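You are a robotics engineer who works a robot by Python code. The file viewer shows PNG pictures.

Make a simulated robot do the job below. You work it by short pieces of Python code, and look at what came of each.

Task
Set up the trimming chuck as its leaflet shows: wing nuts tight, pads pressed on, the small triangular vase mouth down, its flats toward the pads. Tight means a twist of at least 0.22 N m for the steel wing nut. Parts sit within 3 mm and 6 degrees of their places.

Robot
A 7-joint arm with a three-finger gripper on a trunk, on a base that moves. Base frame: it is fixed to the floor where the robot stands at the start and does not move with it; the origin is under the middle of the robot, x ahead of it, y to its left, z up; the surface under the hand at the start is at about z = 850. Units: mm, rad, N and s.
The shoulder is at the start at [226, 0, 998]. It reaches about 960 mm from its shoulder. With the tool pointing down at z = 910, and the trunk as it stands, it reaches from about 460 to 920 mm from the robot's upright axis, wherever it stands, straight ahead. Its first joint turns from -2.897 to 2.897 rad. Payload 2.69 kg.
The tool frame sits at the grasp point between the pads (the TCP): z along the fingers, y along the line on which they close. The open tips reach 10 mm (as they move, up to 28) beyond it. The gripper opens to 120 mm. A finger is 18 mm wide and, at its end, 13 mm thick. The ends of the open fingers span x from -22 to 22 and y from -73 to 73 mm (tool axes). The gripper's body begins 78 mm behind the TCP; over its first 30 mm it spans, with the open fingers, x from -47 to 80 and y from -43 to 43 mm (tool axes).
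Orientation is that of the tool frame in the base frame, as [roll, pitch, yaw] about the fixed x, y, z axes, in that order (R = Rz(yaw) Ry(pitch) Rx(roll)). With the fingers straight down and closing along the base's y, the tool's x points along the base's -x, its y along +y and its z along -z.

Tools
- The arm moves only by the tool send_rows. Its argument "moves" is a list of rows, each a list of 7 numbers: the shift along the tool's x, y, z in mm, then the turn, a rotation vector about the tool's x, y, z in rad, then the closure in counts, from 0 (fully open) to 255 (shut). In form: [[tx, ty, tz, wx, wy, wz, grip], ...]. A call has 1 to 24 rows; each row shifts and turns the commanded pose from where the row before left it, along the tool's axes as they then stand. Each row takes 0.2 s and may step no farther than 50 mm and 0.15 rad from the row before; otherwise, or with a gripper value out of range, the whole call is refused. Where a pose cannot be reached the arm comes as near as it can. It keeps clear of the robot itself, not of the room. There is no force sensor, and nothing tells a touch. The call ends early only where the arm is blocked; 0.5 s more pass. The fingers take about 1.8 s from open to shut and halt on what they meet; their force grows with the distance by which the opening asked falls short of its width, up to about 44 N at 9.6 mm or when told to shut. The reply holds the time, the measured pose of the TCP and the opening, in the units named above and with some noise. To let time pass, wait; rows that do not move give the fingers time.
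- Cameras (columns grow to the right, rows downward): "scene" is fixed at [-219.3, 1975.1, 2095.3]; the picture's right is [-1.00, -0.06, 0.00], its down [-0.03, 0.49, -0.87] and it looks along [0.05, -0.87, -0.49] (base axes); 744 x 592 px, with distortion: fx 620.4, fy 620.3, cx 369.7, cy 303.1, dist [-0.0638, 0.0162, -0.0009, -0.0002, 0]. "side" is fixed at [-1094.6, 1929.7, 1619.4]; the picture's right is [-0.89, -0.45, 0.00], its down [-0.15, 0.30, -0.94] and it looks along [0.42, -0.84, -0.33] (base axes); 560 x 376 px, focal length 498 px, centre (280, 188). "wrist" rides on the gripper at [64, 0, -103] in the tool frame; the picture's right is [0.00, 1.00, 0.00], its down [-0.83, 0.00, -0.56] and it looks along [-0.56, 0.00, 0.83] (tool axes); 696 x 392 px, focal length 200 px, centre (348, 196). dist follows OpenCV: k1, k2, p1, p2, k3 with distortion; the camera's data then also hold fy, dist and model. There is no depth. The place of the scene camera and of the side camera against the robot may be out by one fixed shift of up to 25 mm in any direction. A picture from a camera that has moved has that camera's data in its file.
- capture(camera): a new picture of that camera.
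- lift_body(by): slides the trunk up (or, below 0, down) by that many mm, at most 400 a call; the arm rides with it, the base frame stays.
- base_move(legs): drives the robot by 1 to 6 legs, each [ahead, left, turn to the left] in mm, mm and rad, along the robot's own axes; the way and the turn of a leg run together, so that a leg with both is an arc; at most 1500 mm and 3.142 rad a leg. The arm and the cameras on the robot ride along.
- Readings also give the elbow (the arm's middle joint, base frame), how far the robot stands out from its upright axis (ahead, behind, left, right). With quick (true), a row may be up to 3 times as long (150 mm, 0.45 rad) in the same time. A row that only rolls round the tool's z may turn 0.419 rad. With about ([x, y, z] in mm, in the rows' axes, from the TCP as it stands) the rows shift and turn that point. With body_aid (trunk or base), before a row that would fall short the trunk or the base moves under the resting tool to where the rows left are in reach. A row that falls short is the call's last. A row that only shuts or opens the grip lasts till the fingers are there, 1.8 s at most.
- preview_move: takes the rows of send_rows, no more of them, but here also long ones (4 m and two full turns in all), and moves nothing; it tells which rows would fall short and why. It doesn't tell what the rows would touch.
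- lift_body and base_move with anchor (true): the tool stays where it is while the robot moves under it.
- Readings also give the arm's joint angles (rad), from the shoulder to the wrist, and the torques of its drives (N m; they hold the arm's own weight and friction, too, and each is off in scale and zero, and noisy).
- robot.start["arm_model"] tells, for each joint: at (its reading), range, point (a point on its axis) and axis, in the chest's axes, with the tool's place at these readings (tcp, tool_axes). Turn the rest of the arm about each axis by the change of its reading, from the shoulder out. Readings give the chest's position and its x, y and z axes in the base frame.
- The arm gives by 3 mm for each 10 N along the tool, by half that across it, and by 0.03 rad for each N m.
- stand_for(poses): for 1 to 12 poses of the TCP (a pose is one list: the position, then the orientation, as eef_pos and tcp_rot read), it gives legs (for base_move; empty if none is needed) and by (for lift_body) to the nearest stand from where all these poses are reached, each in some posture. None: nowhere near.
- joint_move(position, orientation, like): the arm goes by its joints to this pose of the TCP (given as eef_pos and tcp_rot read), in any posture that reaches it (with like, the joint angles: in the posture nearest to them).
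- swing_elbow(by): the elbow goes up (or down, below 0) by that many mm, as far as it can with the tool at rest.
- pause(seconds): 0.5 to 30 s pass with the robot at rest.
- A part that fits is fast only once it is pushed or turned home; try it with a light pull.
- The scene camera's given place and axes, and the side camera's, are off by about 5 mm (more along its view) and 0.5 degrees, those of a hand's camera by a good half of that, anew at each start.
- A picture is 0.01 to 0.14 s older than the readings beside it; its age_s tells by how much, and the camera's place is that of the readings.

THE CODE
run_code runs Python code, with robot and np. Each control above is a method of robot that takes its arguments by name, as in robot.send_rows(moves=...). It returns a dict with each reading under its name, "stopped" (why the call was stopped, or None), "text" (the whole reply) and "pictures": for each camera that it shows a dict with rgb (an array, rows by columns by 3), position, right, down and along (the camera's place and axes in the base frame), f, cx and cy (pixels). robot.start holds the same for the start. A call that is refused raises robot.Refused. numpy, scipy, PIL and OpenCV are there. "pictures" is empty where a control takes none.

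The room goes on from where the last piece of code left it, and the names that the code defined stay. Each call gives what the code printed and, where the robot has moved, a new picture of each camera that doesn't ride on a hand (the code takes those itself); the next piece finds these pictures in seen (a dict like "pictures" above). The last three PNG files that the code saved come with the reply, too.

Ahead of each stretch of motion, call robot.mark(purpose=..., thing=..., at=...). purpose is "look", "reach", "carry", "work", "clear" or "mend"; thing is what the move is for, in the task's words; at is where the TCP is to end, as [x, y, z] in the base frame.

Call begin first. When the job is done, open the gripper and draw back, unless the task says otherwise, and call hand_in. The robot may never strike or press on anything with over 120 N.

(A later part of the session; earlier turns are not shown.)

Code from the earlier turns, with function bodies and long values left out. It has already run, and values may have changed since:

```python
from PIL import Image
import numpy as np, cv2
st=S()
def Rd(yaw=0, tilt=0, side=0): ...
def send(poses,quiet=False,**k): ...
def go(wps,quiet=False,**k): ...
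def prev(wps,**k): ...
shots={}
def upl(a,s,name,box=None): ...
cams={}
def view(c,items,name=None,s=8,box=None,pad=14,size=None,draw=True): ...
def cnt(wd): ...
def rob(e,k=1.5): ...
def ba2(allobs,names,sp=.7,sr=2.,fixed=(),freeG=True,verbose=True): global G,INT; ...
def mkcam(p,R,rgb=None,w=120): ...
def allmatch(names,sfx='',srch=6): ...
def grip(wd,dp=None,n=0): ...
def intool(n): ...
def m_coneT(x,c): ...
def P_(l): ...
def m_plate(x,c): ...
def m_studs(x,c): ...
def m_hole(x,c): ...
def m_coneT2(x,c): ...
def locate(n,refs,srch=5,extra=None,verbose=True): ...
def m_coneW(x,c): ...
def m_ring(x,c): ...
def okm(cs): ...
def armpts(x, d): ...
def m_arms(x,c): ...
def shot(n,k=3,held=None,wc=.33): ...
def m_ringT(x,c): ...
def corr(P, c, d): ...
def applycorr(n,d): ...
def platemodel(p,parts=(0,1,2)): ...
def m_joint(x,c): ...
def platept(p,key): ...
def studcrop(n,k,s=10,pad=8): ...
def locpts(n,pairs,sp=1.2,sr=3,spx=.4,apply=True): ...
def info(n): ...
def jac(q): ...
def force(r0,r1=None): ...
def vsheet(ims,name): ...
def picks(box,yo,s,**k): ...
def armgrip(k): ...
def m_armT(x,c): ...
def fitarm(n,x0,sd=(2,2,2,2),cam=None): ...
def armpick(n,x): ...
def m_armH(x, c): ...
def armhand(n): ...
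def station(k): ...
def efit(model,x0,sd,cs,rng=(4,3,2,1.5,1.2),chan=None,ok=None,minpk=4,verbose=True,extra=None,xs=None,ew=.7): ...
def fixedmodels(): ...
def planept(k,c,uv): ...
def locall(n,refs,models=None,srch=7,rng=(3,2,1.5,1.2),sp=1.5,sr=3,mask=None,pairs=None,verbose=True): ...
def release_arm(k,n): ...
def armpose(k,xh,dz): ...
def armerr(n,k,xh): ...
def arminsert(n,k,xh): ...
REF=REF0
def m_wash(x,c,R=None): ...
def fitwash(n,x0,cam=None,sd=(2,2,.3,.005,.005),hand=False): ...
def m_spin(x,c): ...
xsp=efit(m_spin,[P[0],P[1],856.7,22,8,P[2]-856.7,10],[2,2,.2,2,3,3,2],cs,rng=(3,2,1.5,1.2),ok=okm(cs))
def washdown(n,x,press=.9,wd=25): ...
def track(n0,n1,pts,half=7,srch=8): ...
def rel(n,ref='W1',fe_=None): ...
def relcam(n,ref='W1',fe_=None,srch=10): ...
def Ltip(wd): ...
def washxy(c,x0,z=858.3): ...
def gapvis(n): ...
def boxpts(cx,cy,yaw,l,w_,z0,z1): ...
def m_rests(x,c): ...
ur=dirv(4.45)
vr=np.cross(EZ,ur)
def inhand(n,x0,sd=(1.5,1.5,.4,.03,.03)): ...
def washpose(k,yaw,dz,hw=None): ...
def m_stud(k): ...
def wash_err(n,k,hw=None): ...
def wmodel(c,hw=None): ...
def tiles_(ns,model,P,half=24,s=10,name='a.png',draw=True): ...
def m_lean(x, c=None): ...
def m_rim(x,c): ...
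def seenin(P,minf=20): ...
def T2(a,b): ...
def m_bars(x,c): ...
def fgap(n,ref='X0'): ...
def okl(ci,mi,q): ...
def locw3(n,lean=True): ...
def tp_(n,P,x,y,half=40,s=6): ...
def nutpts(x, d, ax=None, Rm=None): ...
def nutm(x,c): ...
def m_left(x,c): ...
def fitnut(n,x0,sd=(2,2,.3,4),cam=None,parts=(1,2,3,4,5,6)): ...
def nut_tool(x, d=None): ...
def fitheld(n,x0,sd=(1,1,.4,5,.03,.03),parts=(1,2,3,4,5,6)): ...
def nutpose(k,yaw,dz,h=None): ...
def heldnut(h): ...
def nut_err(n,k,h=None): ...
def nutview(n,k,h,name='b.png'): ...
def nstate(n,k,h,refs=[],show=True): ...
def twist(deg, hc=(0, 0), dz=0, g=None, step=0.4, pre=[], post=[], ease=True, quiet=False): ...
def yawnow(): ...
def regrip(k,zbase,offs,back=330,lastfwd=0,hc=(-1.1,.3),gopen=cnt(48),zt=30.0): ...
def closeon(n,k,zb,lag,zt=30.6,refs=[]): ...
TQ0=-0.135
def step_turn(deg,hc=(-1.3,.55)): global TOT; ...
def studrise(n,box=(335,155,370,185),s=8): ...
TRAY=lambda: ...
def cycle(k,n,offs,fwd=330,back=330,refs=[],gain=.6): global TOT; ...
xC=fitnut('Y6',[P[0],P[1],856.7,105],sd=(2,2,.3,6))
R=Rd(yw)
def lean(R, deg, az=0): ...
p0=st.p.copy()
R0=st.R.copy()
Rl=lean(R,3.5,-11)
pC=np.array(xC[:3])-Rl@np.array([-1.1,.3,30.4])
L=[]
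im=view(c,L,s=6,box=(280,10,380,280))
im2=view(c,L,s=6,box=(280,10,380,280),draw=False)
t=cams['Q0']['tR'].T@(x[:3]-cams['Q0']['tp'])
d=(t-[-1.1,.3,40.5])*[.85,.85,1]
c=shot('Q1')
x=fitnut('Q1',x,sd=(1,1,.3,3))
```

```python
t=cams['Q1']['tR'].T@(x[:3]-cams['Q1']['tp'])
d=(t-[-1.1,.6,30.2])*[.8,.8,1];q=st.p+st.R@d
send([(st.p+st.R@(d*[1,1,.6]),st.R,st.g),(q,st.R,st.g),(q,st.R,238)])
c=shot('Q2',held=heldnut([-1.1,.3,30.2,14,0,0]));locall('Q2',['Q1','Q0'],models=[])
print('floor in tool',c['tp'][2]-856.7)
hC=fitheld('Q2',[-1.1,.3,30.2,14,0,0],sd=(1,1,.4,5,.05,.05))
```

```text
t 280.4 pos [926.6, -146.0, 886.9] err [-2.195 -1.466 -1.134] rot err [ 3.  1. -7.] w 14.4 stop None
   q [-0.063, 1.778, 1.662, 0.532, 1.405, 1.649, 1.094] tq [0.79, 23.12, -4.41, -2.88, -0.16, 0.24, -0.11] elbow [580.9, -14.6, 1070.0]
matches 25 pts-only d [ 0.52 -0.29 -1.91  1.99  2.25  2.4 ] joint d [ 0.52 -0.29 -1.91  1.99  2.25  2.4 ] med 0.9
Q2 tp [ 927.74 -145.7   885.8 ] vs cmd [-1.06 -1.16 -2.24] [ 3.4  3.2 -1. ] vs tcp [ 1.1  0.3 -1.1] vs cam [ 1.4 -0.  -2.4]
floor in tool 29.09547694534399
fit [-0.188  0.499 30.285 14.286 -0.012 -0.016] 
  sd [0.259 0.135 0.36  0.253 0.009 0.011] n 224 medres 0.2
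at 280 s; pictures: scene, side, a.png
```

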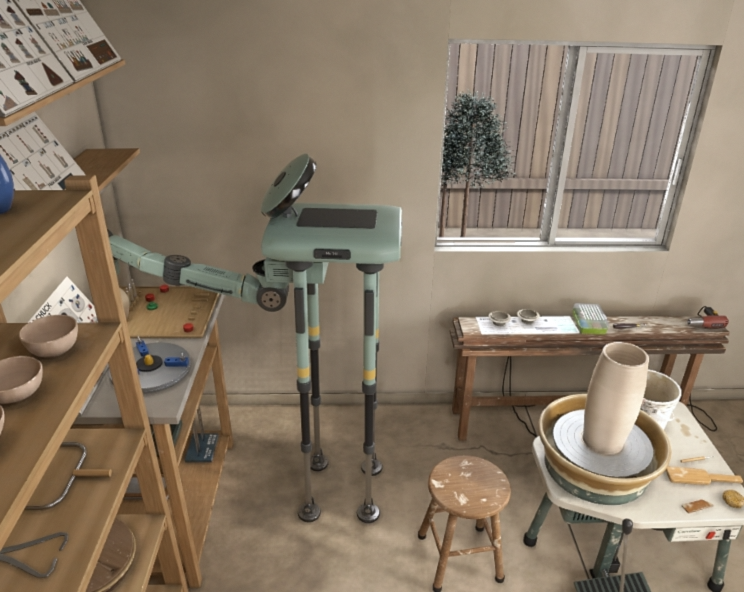

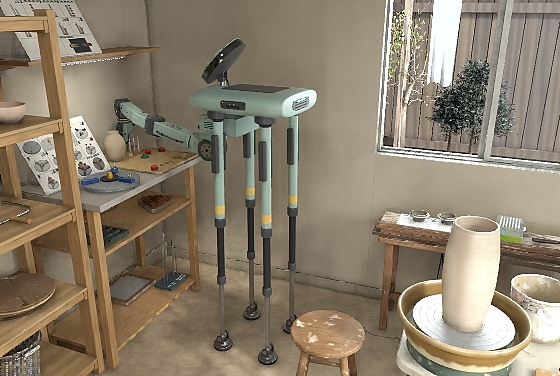

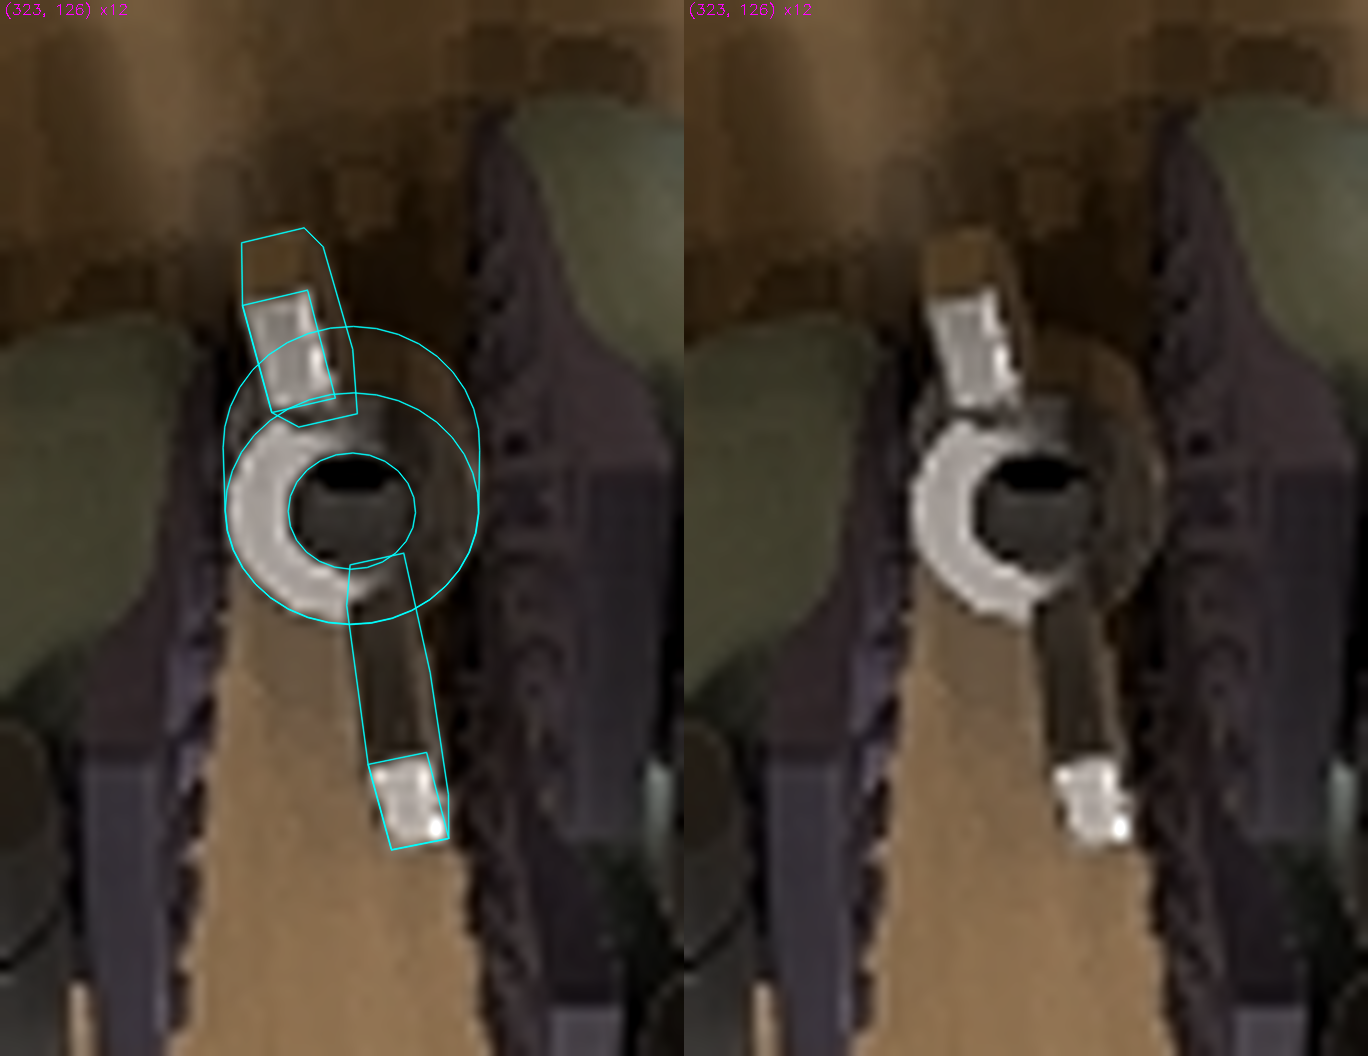

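```python
hC=np.array([-.5,.45,30.0,14.3,0,0])
R=Rd(330);p,_=nutpose('C',330,8,hC[:3]);q=st.p.copy()
wp=[(q+[0,0,22],None,None),(q+[-45,-38,34],None,None),((795,-218,948),Rd(95),None),((690,-70,972),Rd(150),None),((650,200,972),Rd(260),None),(p+[0,0,22],Rd(326),None),(p,R,None)]
prev(wp,step=45,rot=.145,blend=25)
robot.mark(purpose='carry',thing='wing nut',at=[float(v) for v in p+[0,0,-14]])
go(wp,step=45,rot=.145,blend=25)
hC2,e=nstate('Q3','C',hC,refs=REF)
upl(shots['Q3']['rgb'],2.5,'a.png')
```

```text
every row is in reach
t 288.1 pos [650.3, 409.2, 937.7] err [ 1.28   0.556 -0.106] rot err [ 2.  1. -6.] w 14.4 stop None
   q [-1.452, 1.941, 1.576, 1.304, 1.213, 1.662, -2.48] tq [0.27, 18.65, -8.73, -5.05, 0.0, 0.16, -0.19] elbow [302.6, 331.2, 1128.7]
fit [ 0.073  0.436 30.089 14.299 -0.02  -0.01 ] 
  sd [0.248 0.13  0.359 0.302 0.009 0.01 ] n 223 medres 0.25
nut base rel stud top [1.24 1.14 7.08] tool [-0.48  1.62 -7.08]
   true-cmd [ 1.79  0.73 -0.83] rot [4.4 1.8 0.3] tq7 -0.19
at 288 s; pictures: scene, side, b.png, a.png
```

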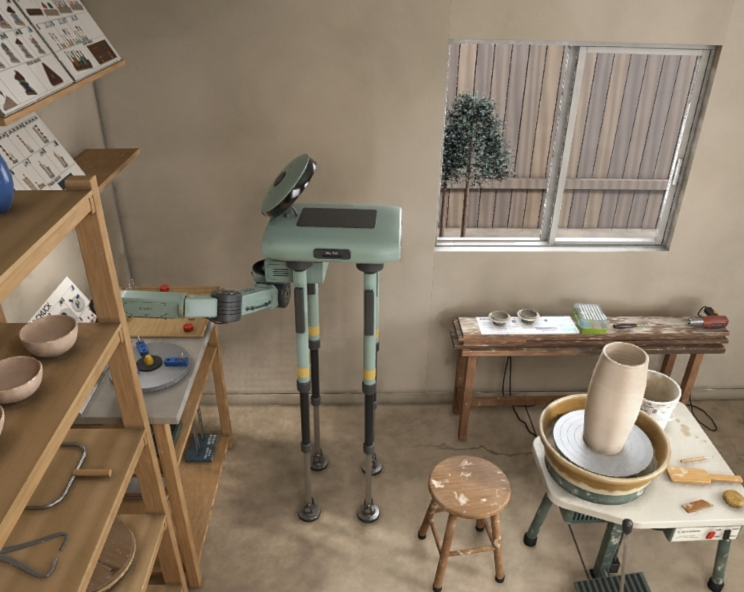

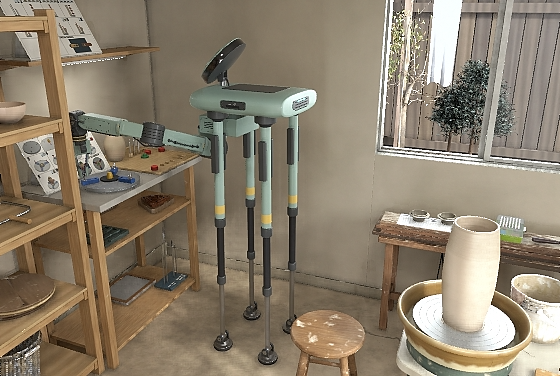

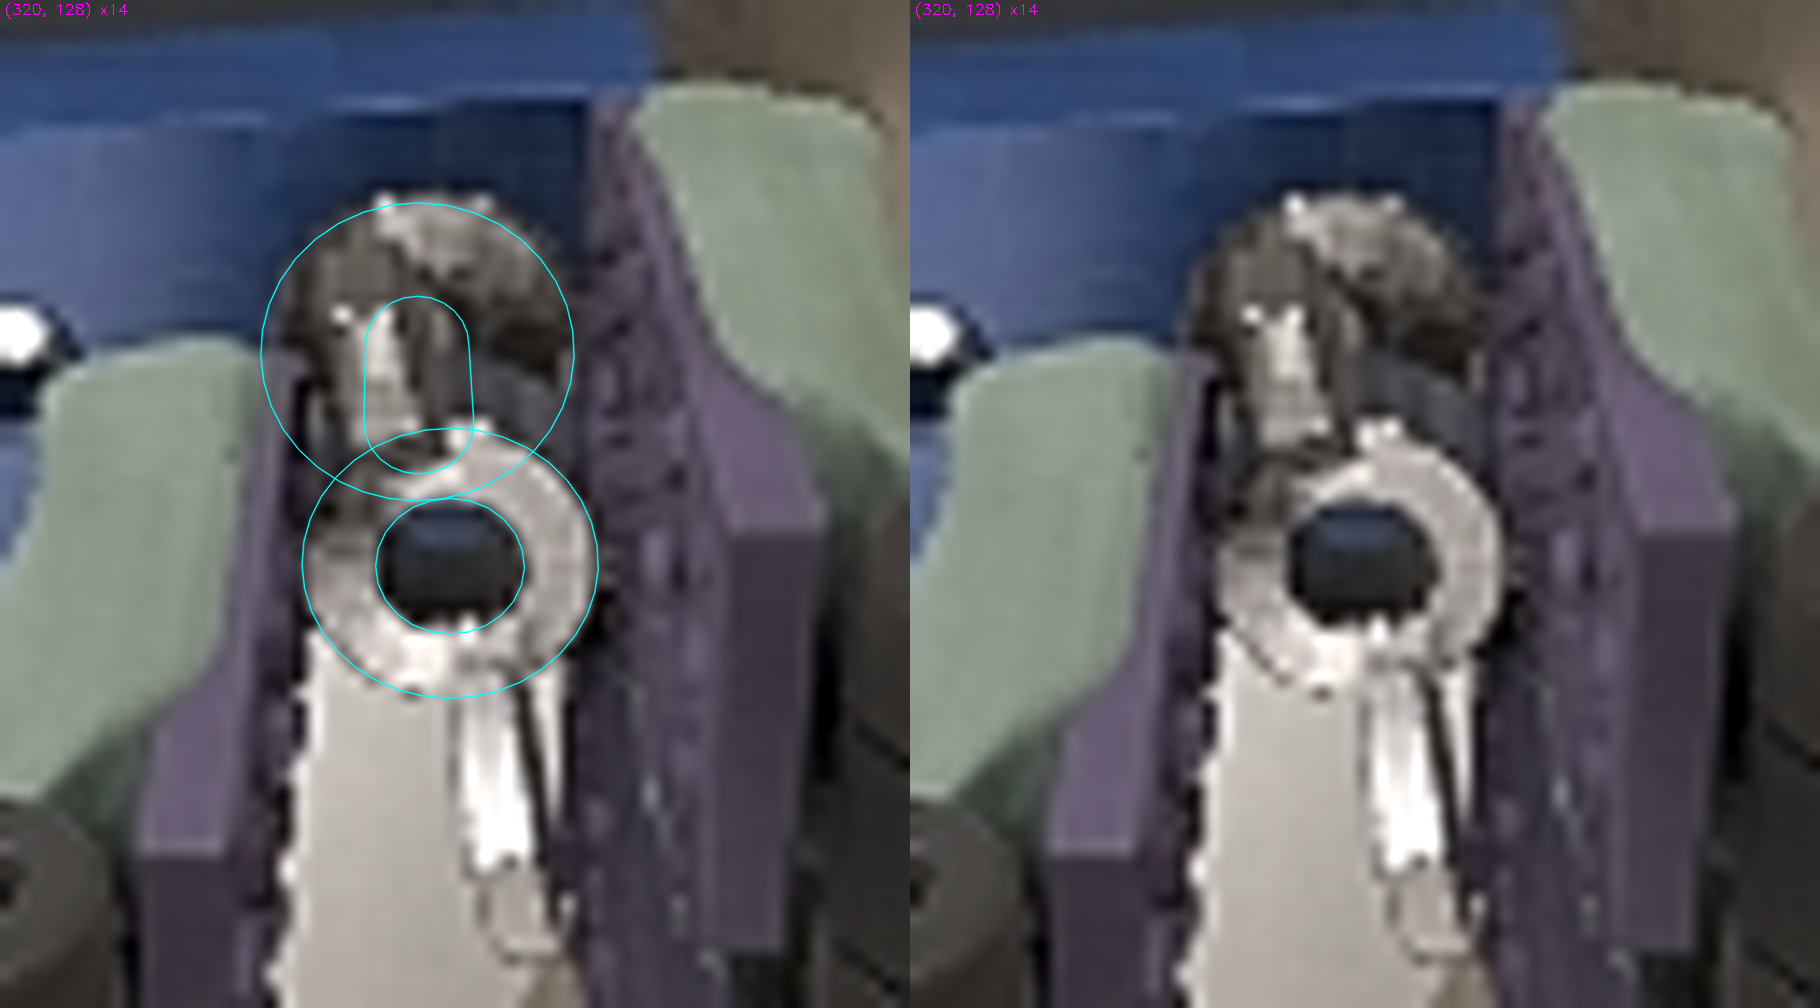

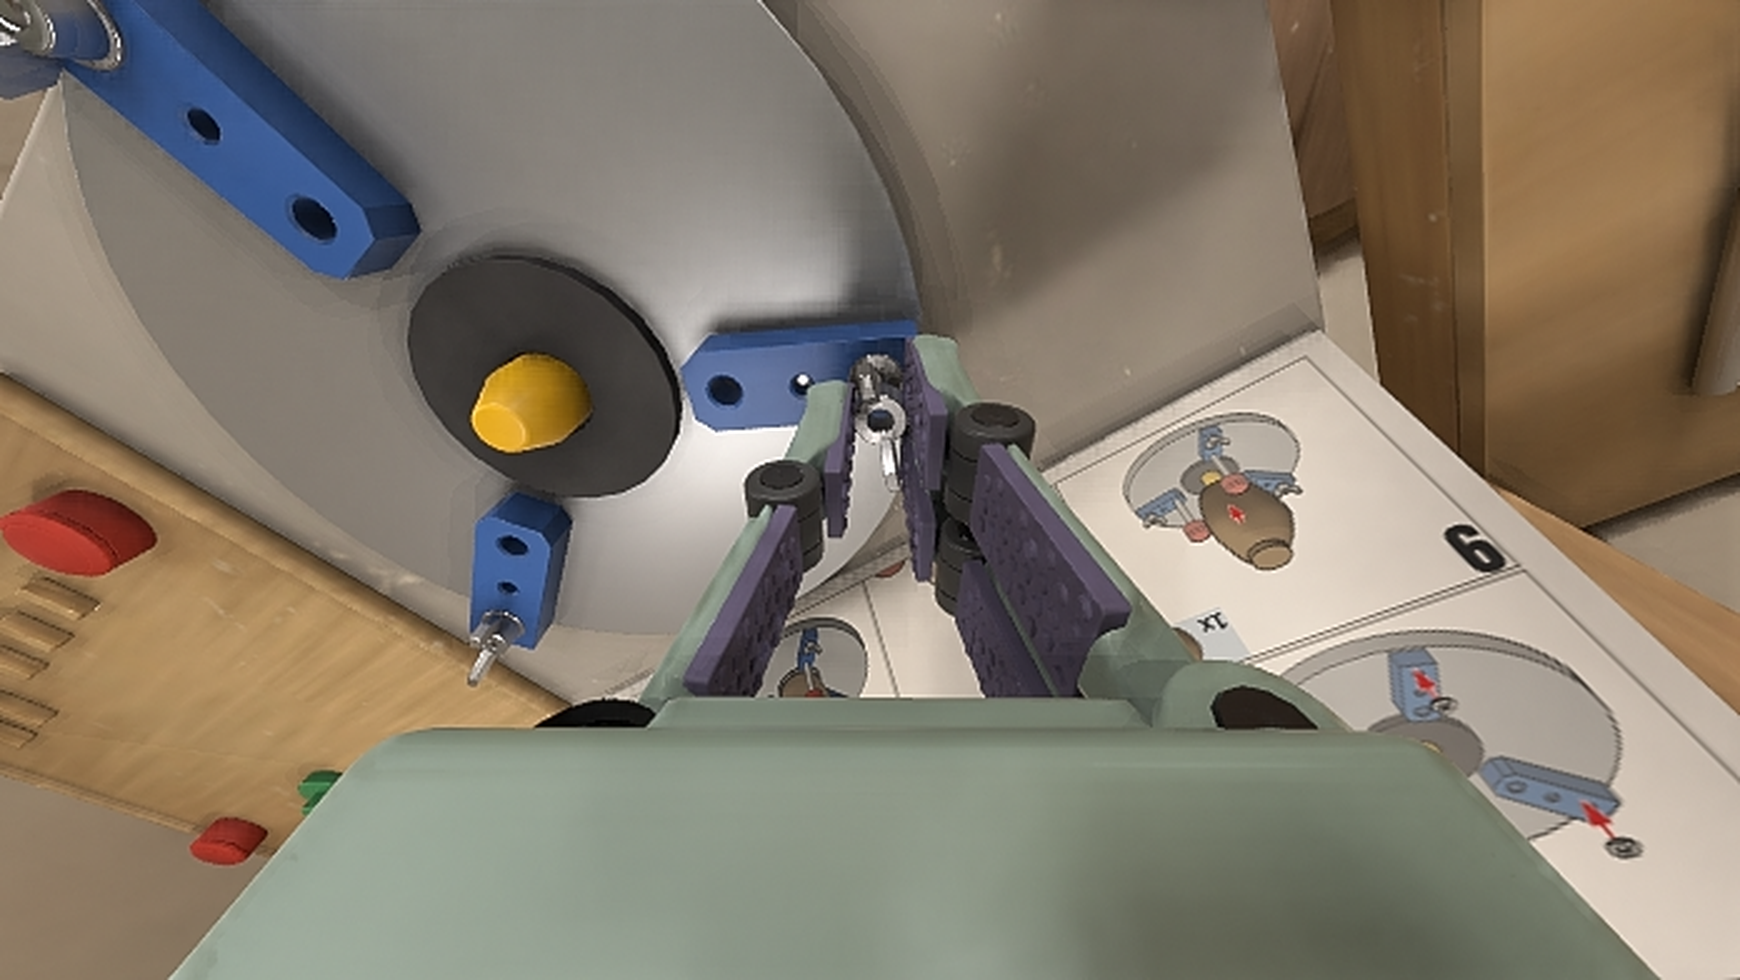

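```python
hC=np.r_[hC2[:4],0,0]*.7+hC*.3
of=cams['Q3']['tp']-shots['Q3']['cp']
p,R=nutpose('C',352,2.3,hC[:3])
go([(p-of*[.85,.85,1],R,None)],rot=.145,ease=False)
hC2,e=nstate('Q4','C',hC,refs=REF)
```

```text
t 289.1 pos [649.0, 408.5, 931.3] err [ 1.005  0.761 -1.702] rot err [ 2.  2. -3.] w 14.4 stop None
   q [-1.457, 1.965, 1.618, 1.318, 1.182, 1.627, -2.861] tq [0.65, 17.91, -8.63, -5.5, -0.15, 0.36, -0.13] elbow [297.4, 325.7, 1133.1]
fit [ 0.145  0.217 30.092 14.889 -0.003 -0.009] 
  sd [0.261 0.142 0.369 0.329 0.01  0.012] n 212 medres 0.29
nut base rel stud top [-0.56 -0.22  0.83] tool [ 0.53 -0.3  -0.83]
   true-cmd [ 1.3   0.48 -2.27] rot [ 3.6  2.3 -1.5] tq7 -0.13
at 289 s; pictures: scene, side, a.png, b.png
```

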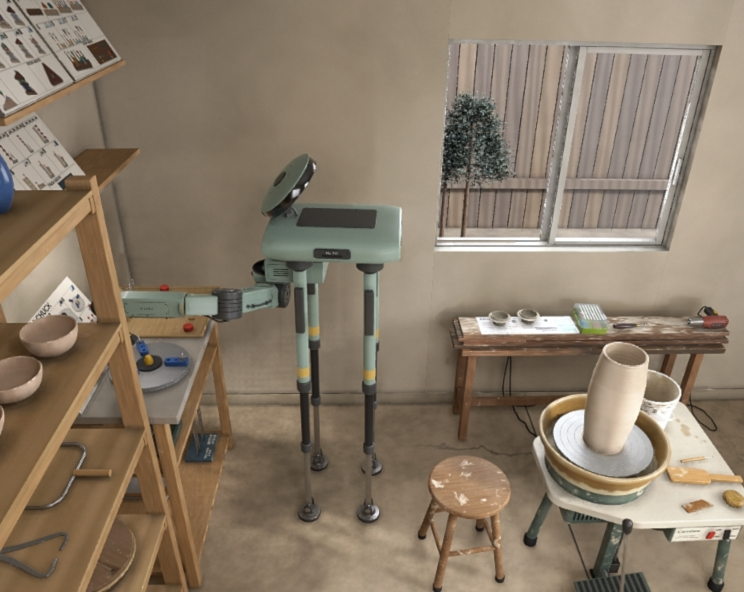

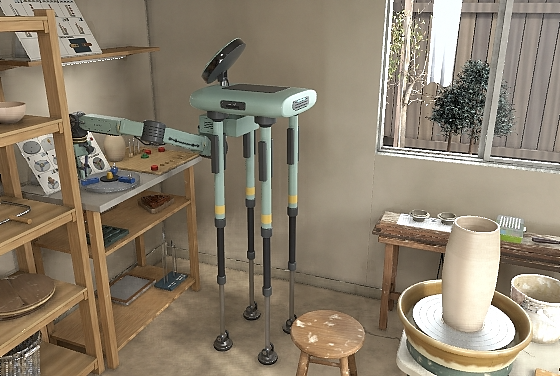

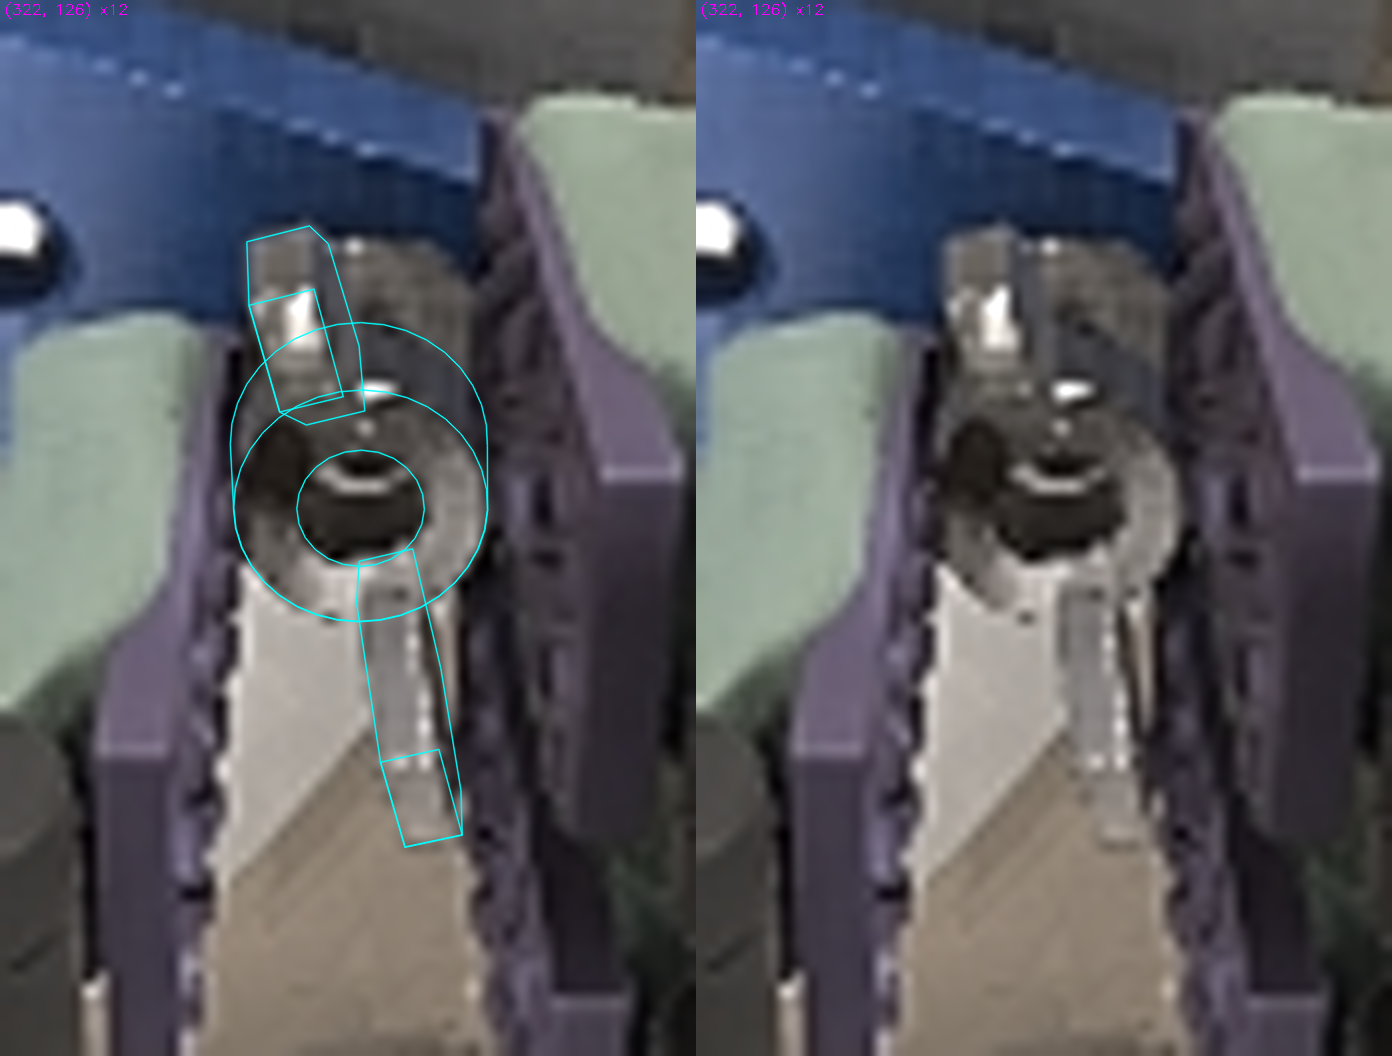

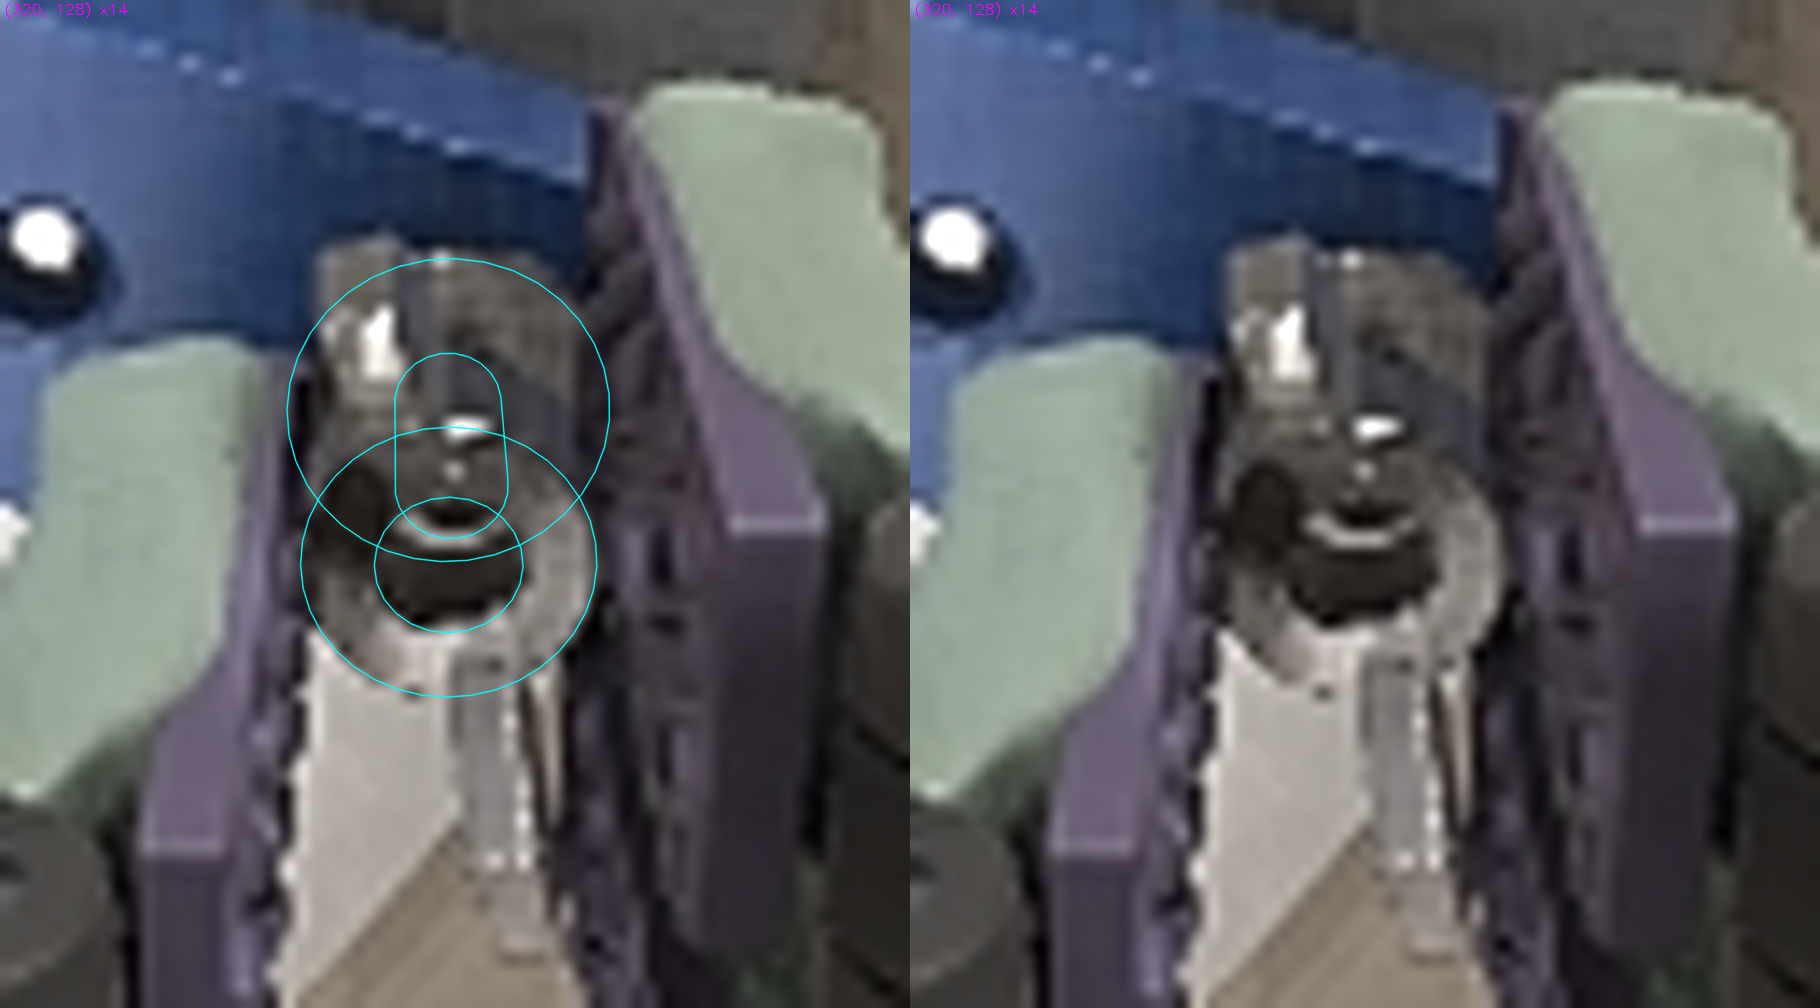

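```python
r0=st.last;p0=st.p.copy()
send([(p0+[.45,.2,-dz],st.R,st.g) for dz in (1.8,4.8,7.6)])
force(r0)
hC2,e=nstate('Q5','C',hC,refs=REF);print(studrise('Q5'))
```

```text
t 289.9 pos [650.6, 408.7, 925.8] err [2.155 0.761 0.398] rot err [ 0.  3. -4.] w 14.0 stop None
   q [-1.459, 1.957, 1.623, 1.326, 1.185, 1.616, -2.862] tq [0.62, 17.4, -8.58, -5.09, -0.02, 0.3, -0.12] elbow [300.8, 330.1, 1132.8]
  force on hand [-0.3 -0.2  0.9] dtq [-0.03 -0.51  0.05  0.41  0.13 -0.06  0.01]
fit [-0.38   0.194 29.939 13.644  0.007 -0.008] 
  sd [0.252 0.136 0.372 0.294 0.01  0.011] n 224 medres 0.27
nut base rel stud top [-0.03 -0.12 -5.54] tool [-0.   -0.14  5.54]
   true-cmd [ 0.88  0.49 -1.19] rot [ 3.4  2.7 -0.8] tq7 -0.12
[]
at 290 s; pictures: scene, side, a.png, b.png
```

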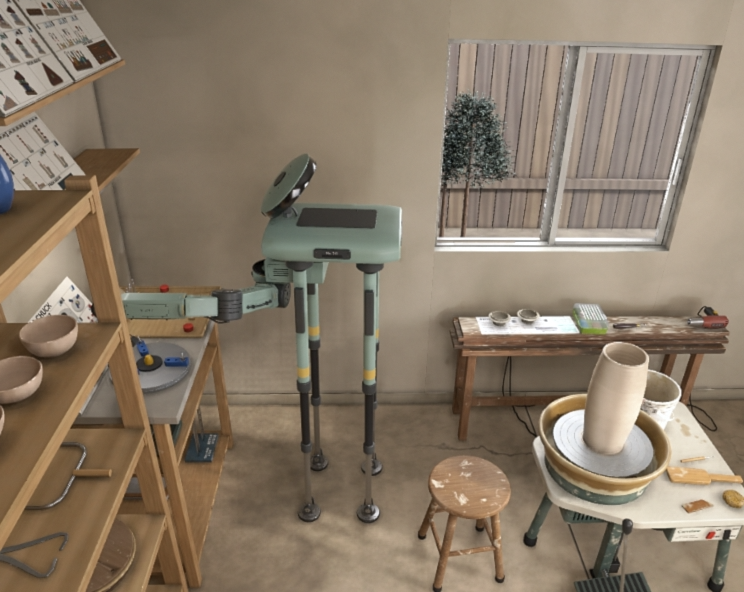

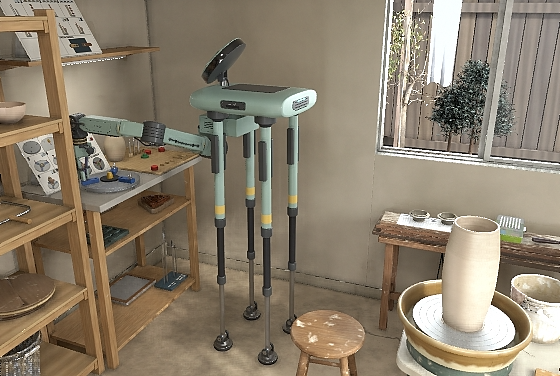

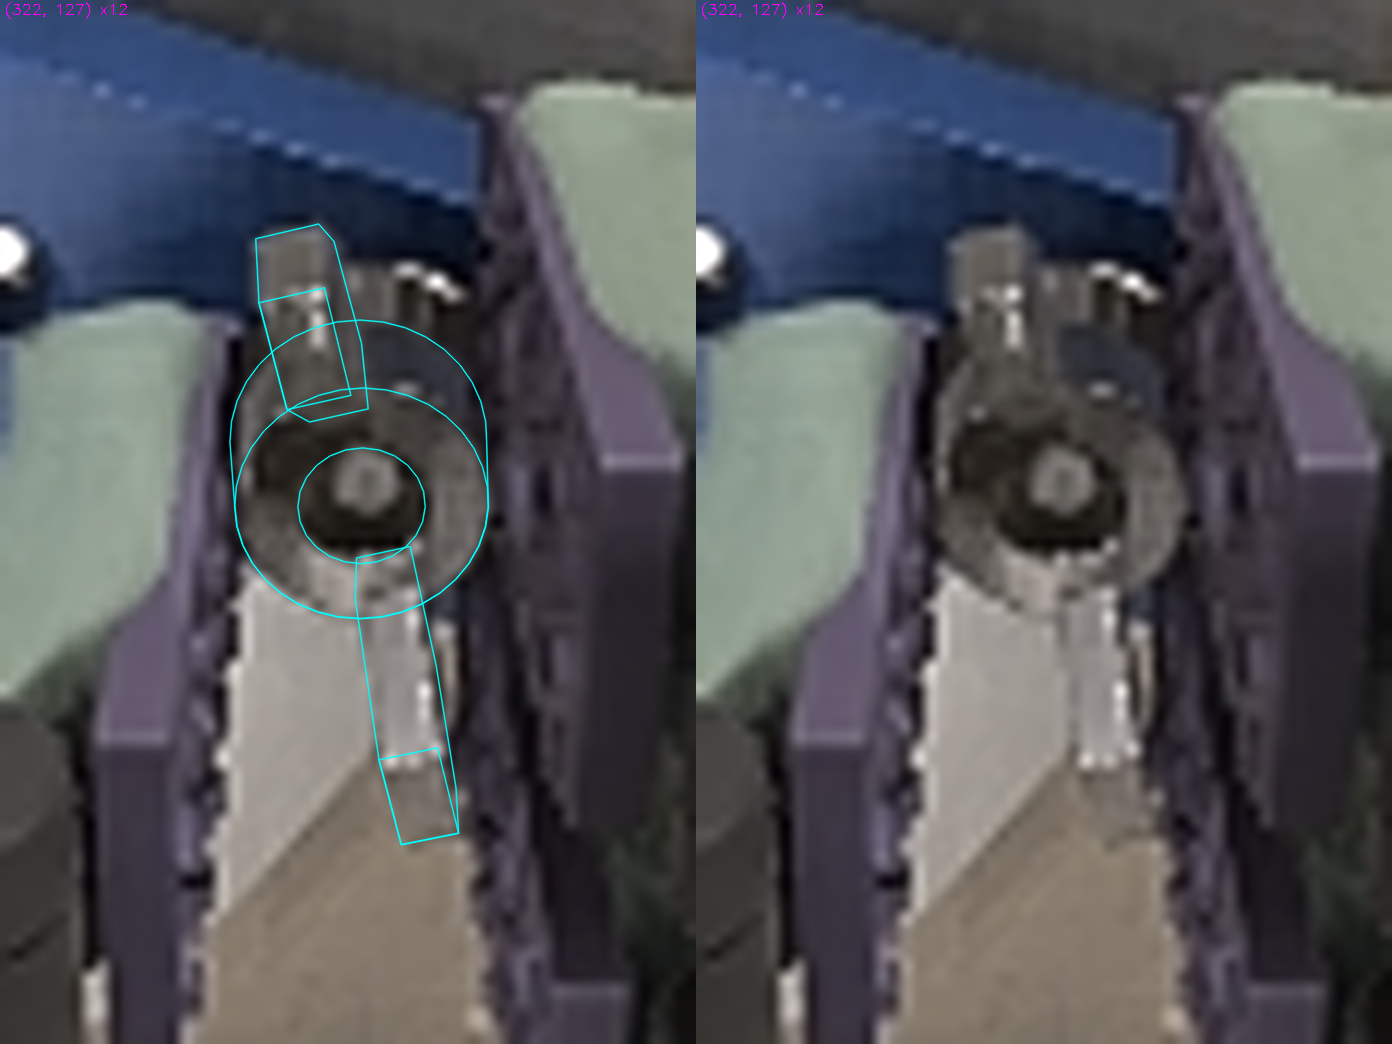

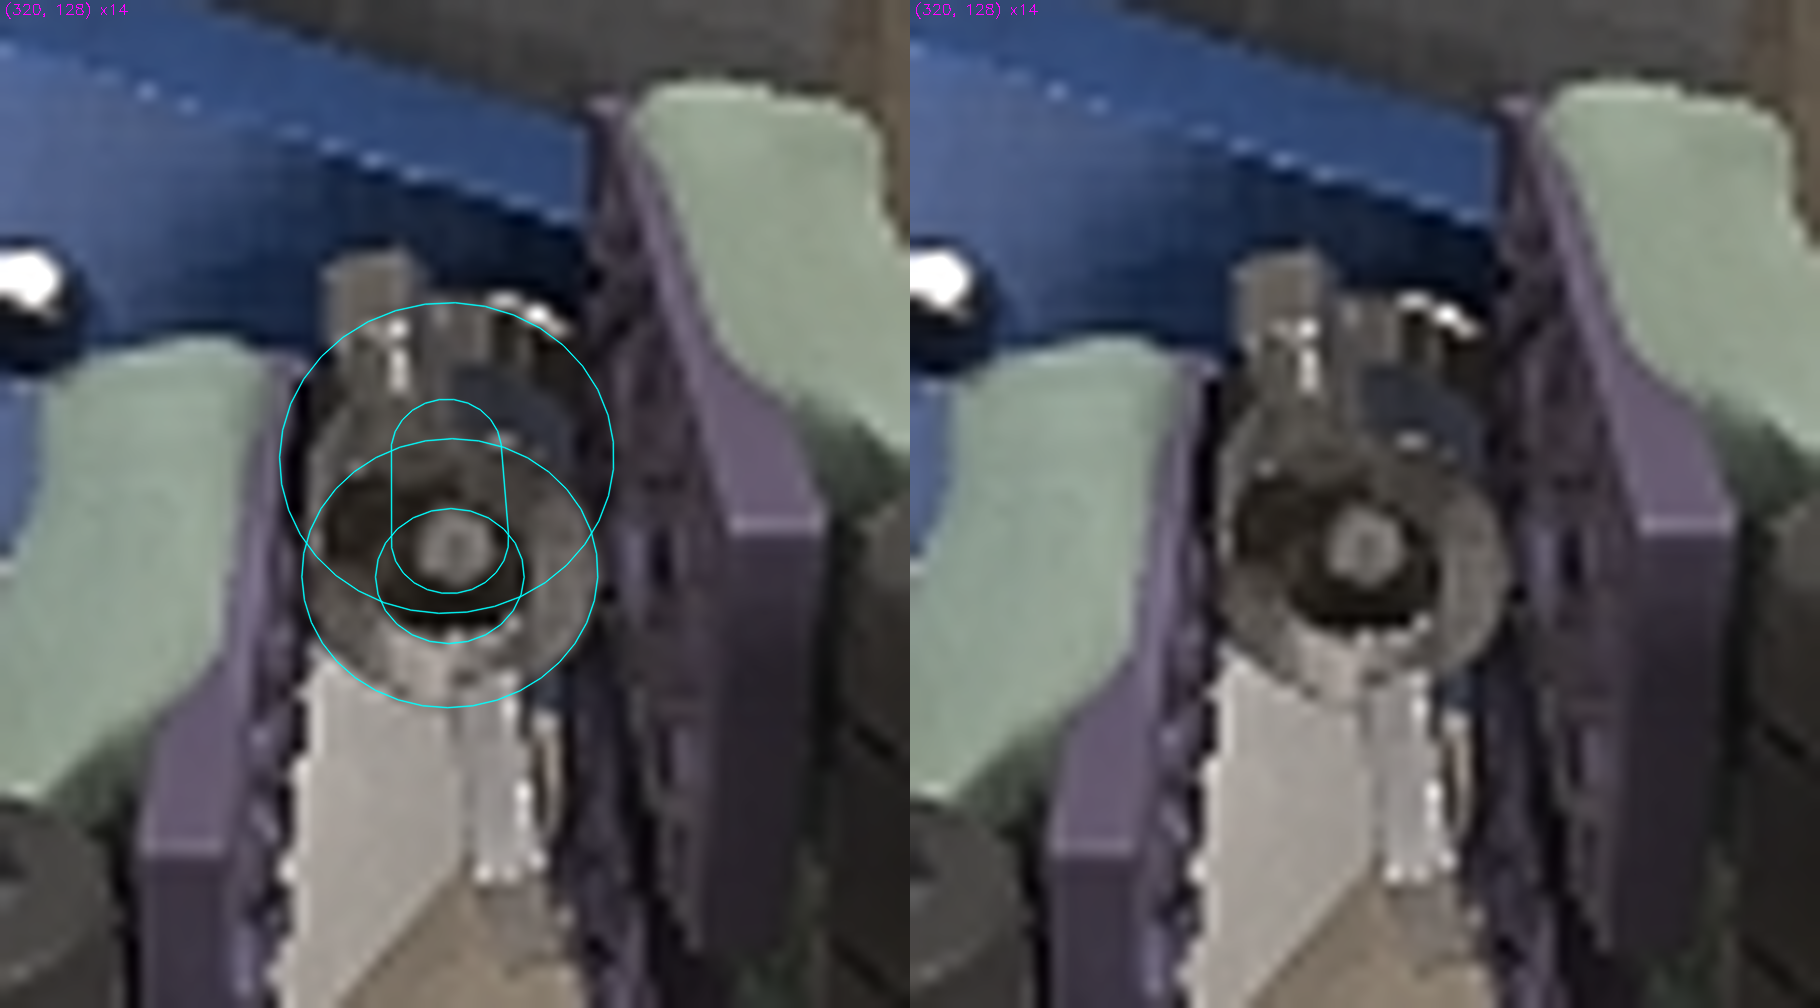

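```python
robot.mark(purpose='work',thing='wing nut',at=[float(v) for v in st.p+[0,0,-4]])
r=twist(330,(-.45,.35),pre=[[0,0,1.9,0,0,0,238]]);TOT=330
hC2,e=nstate('Q6','C',hC2,refs=[]);print('twist',r['joint torques'][6]-TQ0)
```

```text
t 293.7 pos [649.9, 410.4, 922.2] err [ 1.247  2.67  -1.302] rot err [ 1. -3. -5.] w 14.0 stop None
   q [-1.45, 1.773, 1.395, 1.332, 1.414, 1.784, 2.845] tq [2.39, 16.23, -8.22, -1.37, -0.66, 0.31, -0.08] elbow [303.1, 342.9, 1076.5]
fit [-0.446  0.654 29.786 15.528 -0.005  0.002] 
  sd [0.26  0.138 0.363 0.283 0.009 0.011] n 210 medres 0.24
nut base rel stud top [ 0.1   0.07 -6.61] tool [-0.11  0.02  6.61]
   true-cmd [ 0.95  0.3  -0.52] rot [ 1.5 -0.3 -0.1] tq7 -0.08
twist 0.05500000000000001
at 294 s; pictures: scene, side, a.png, b.png
```

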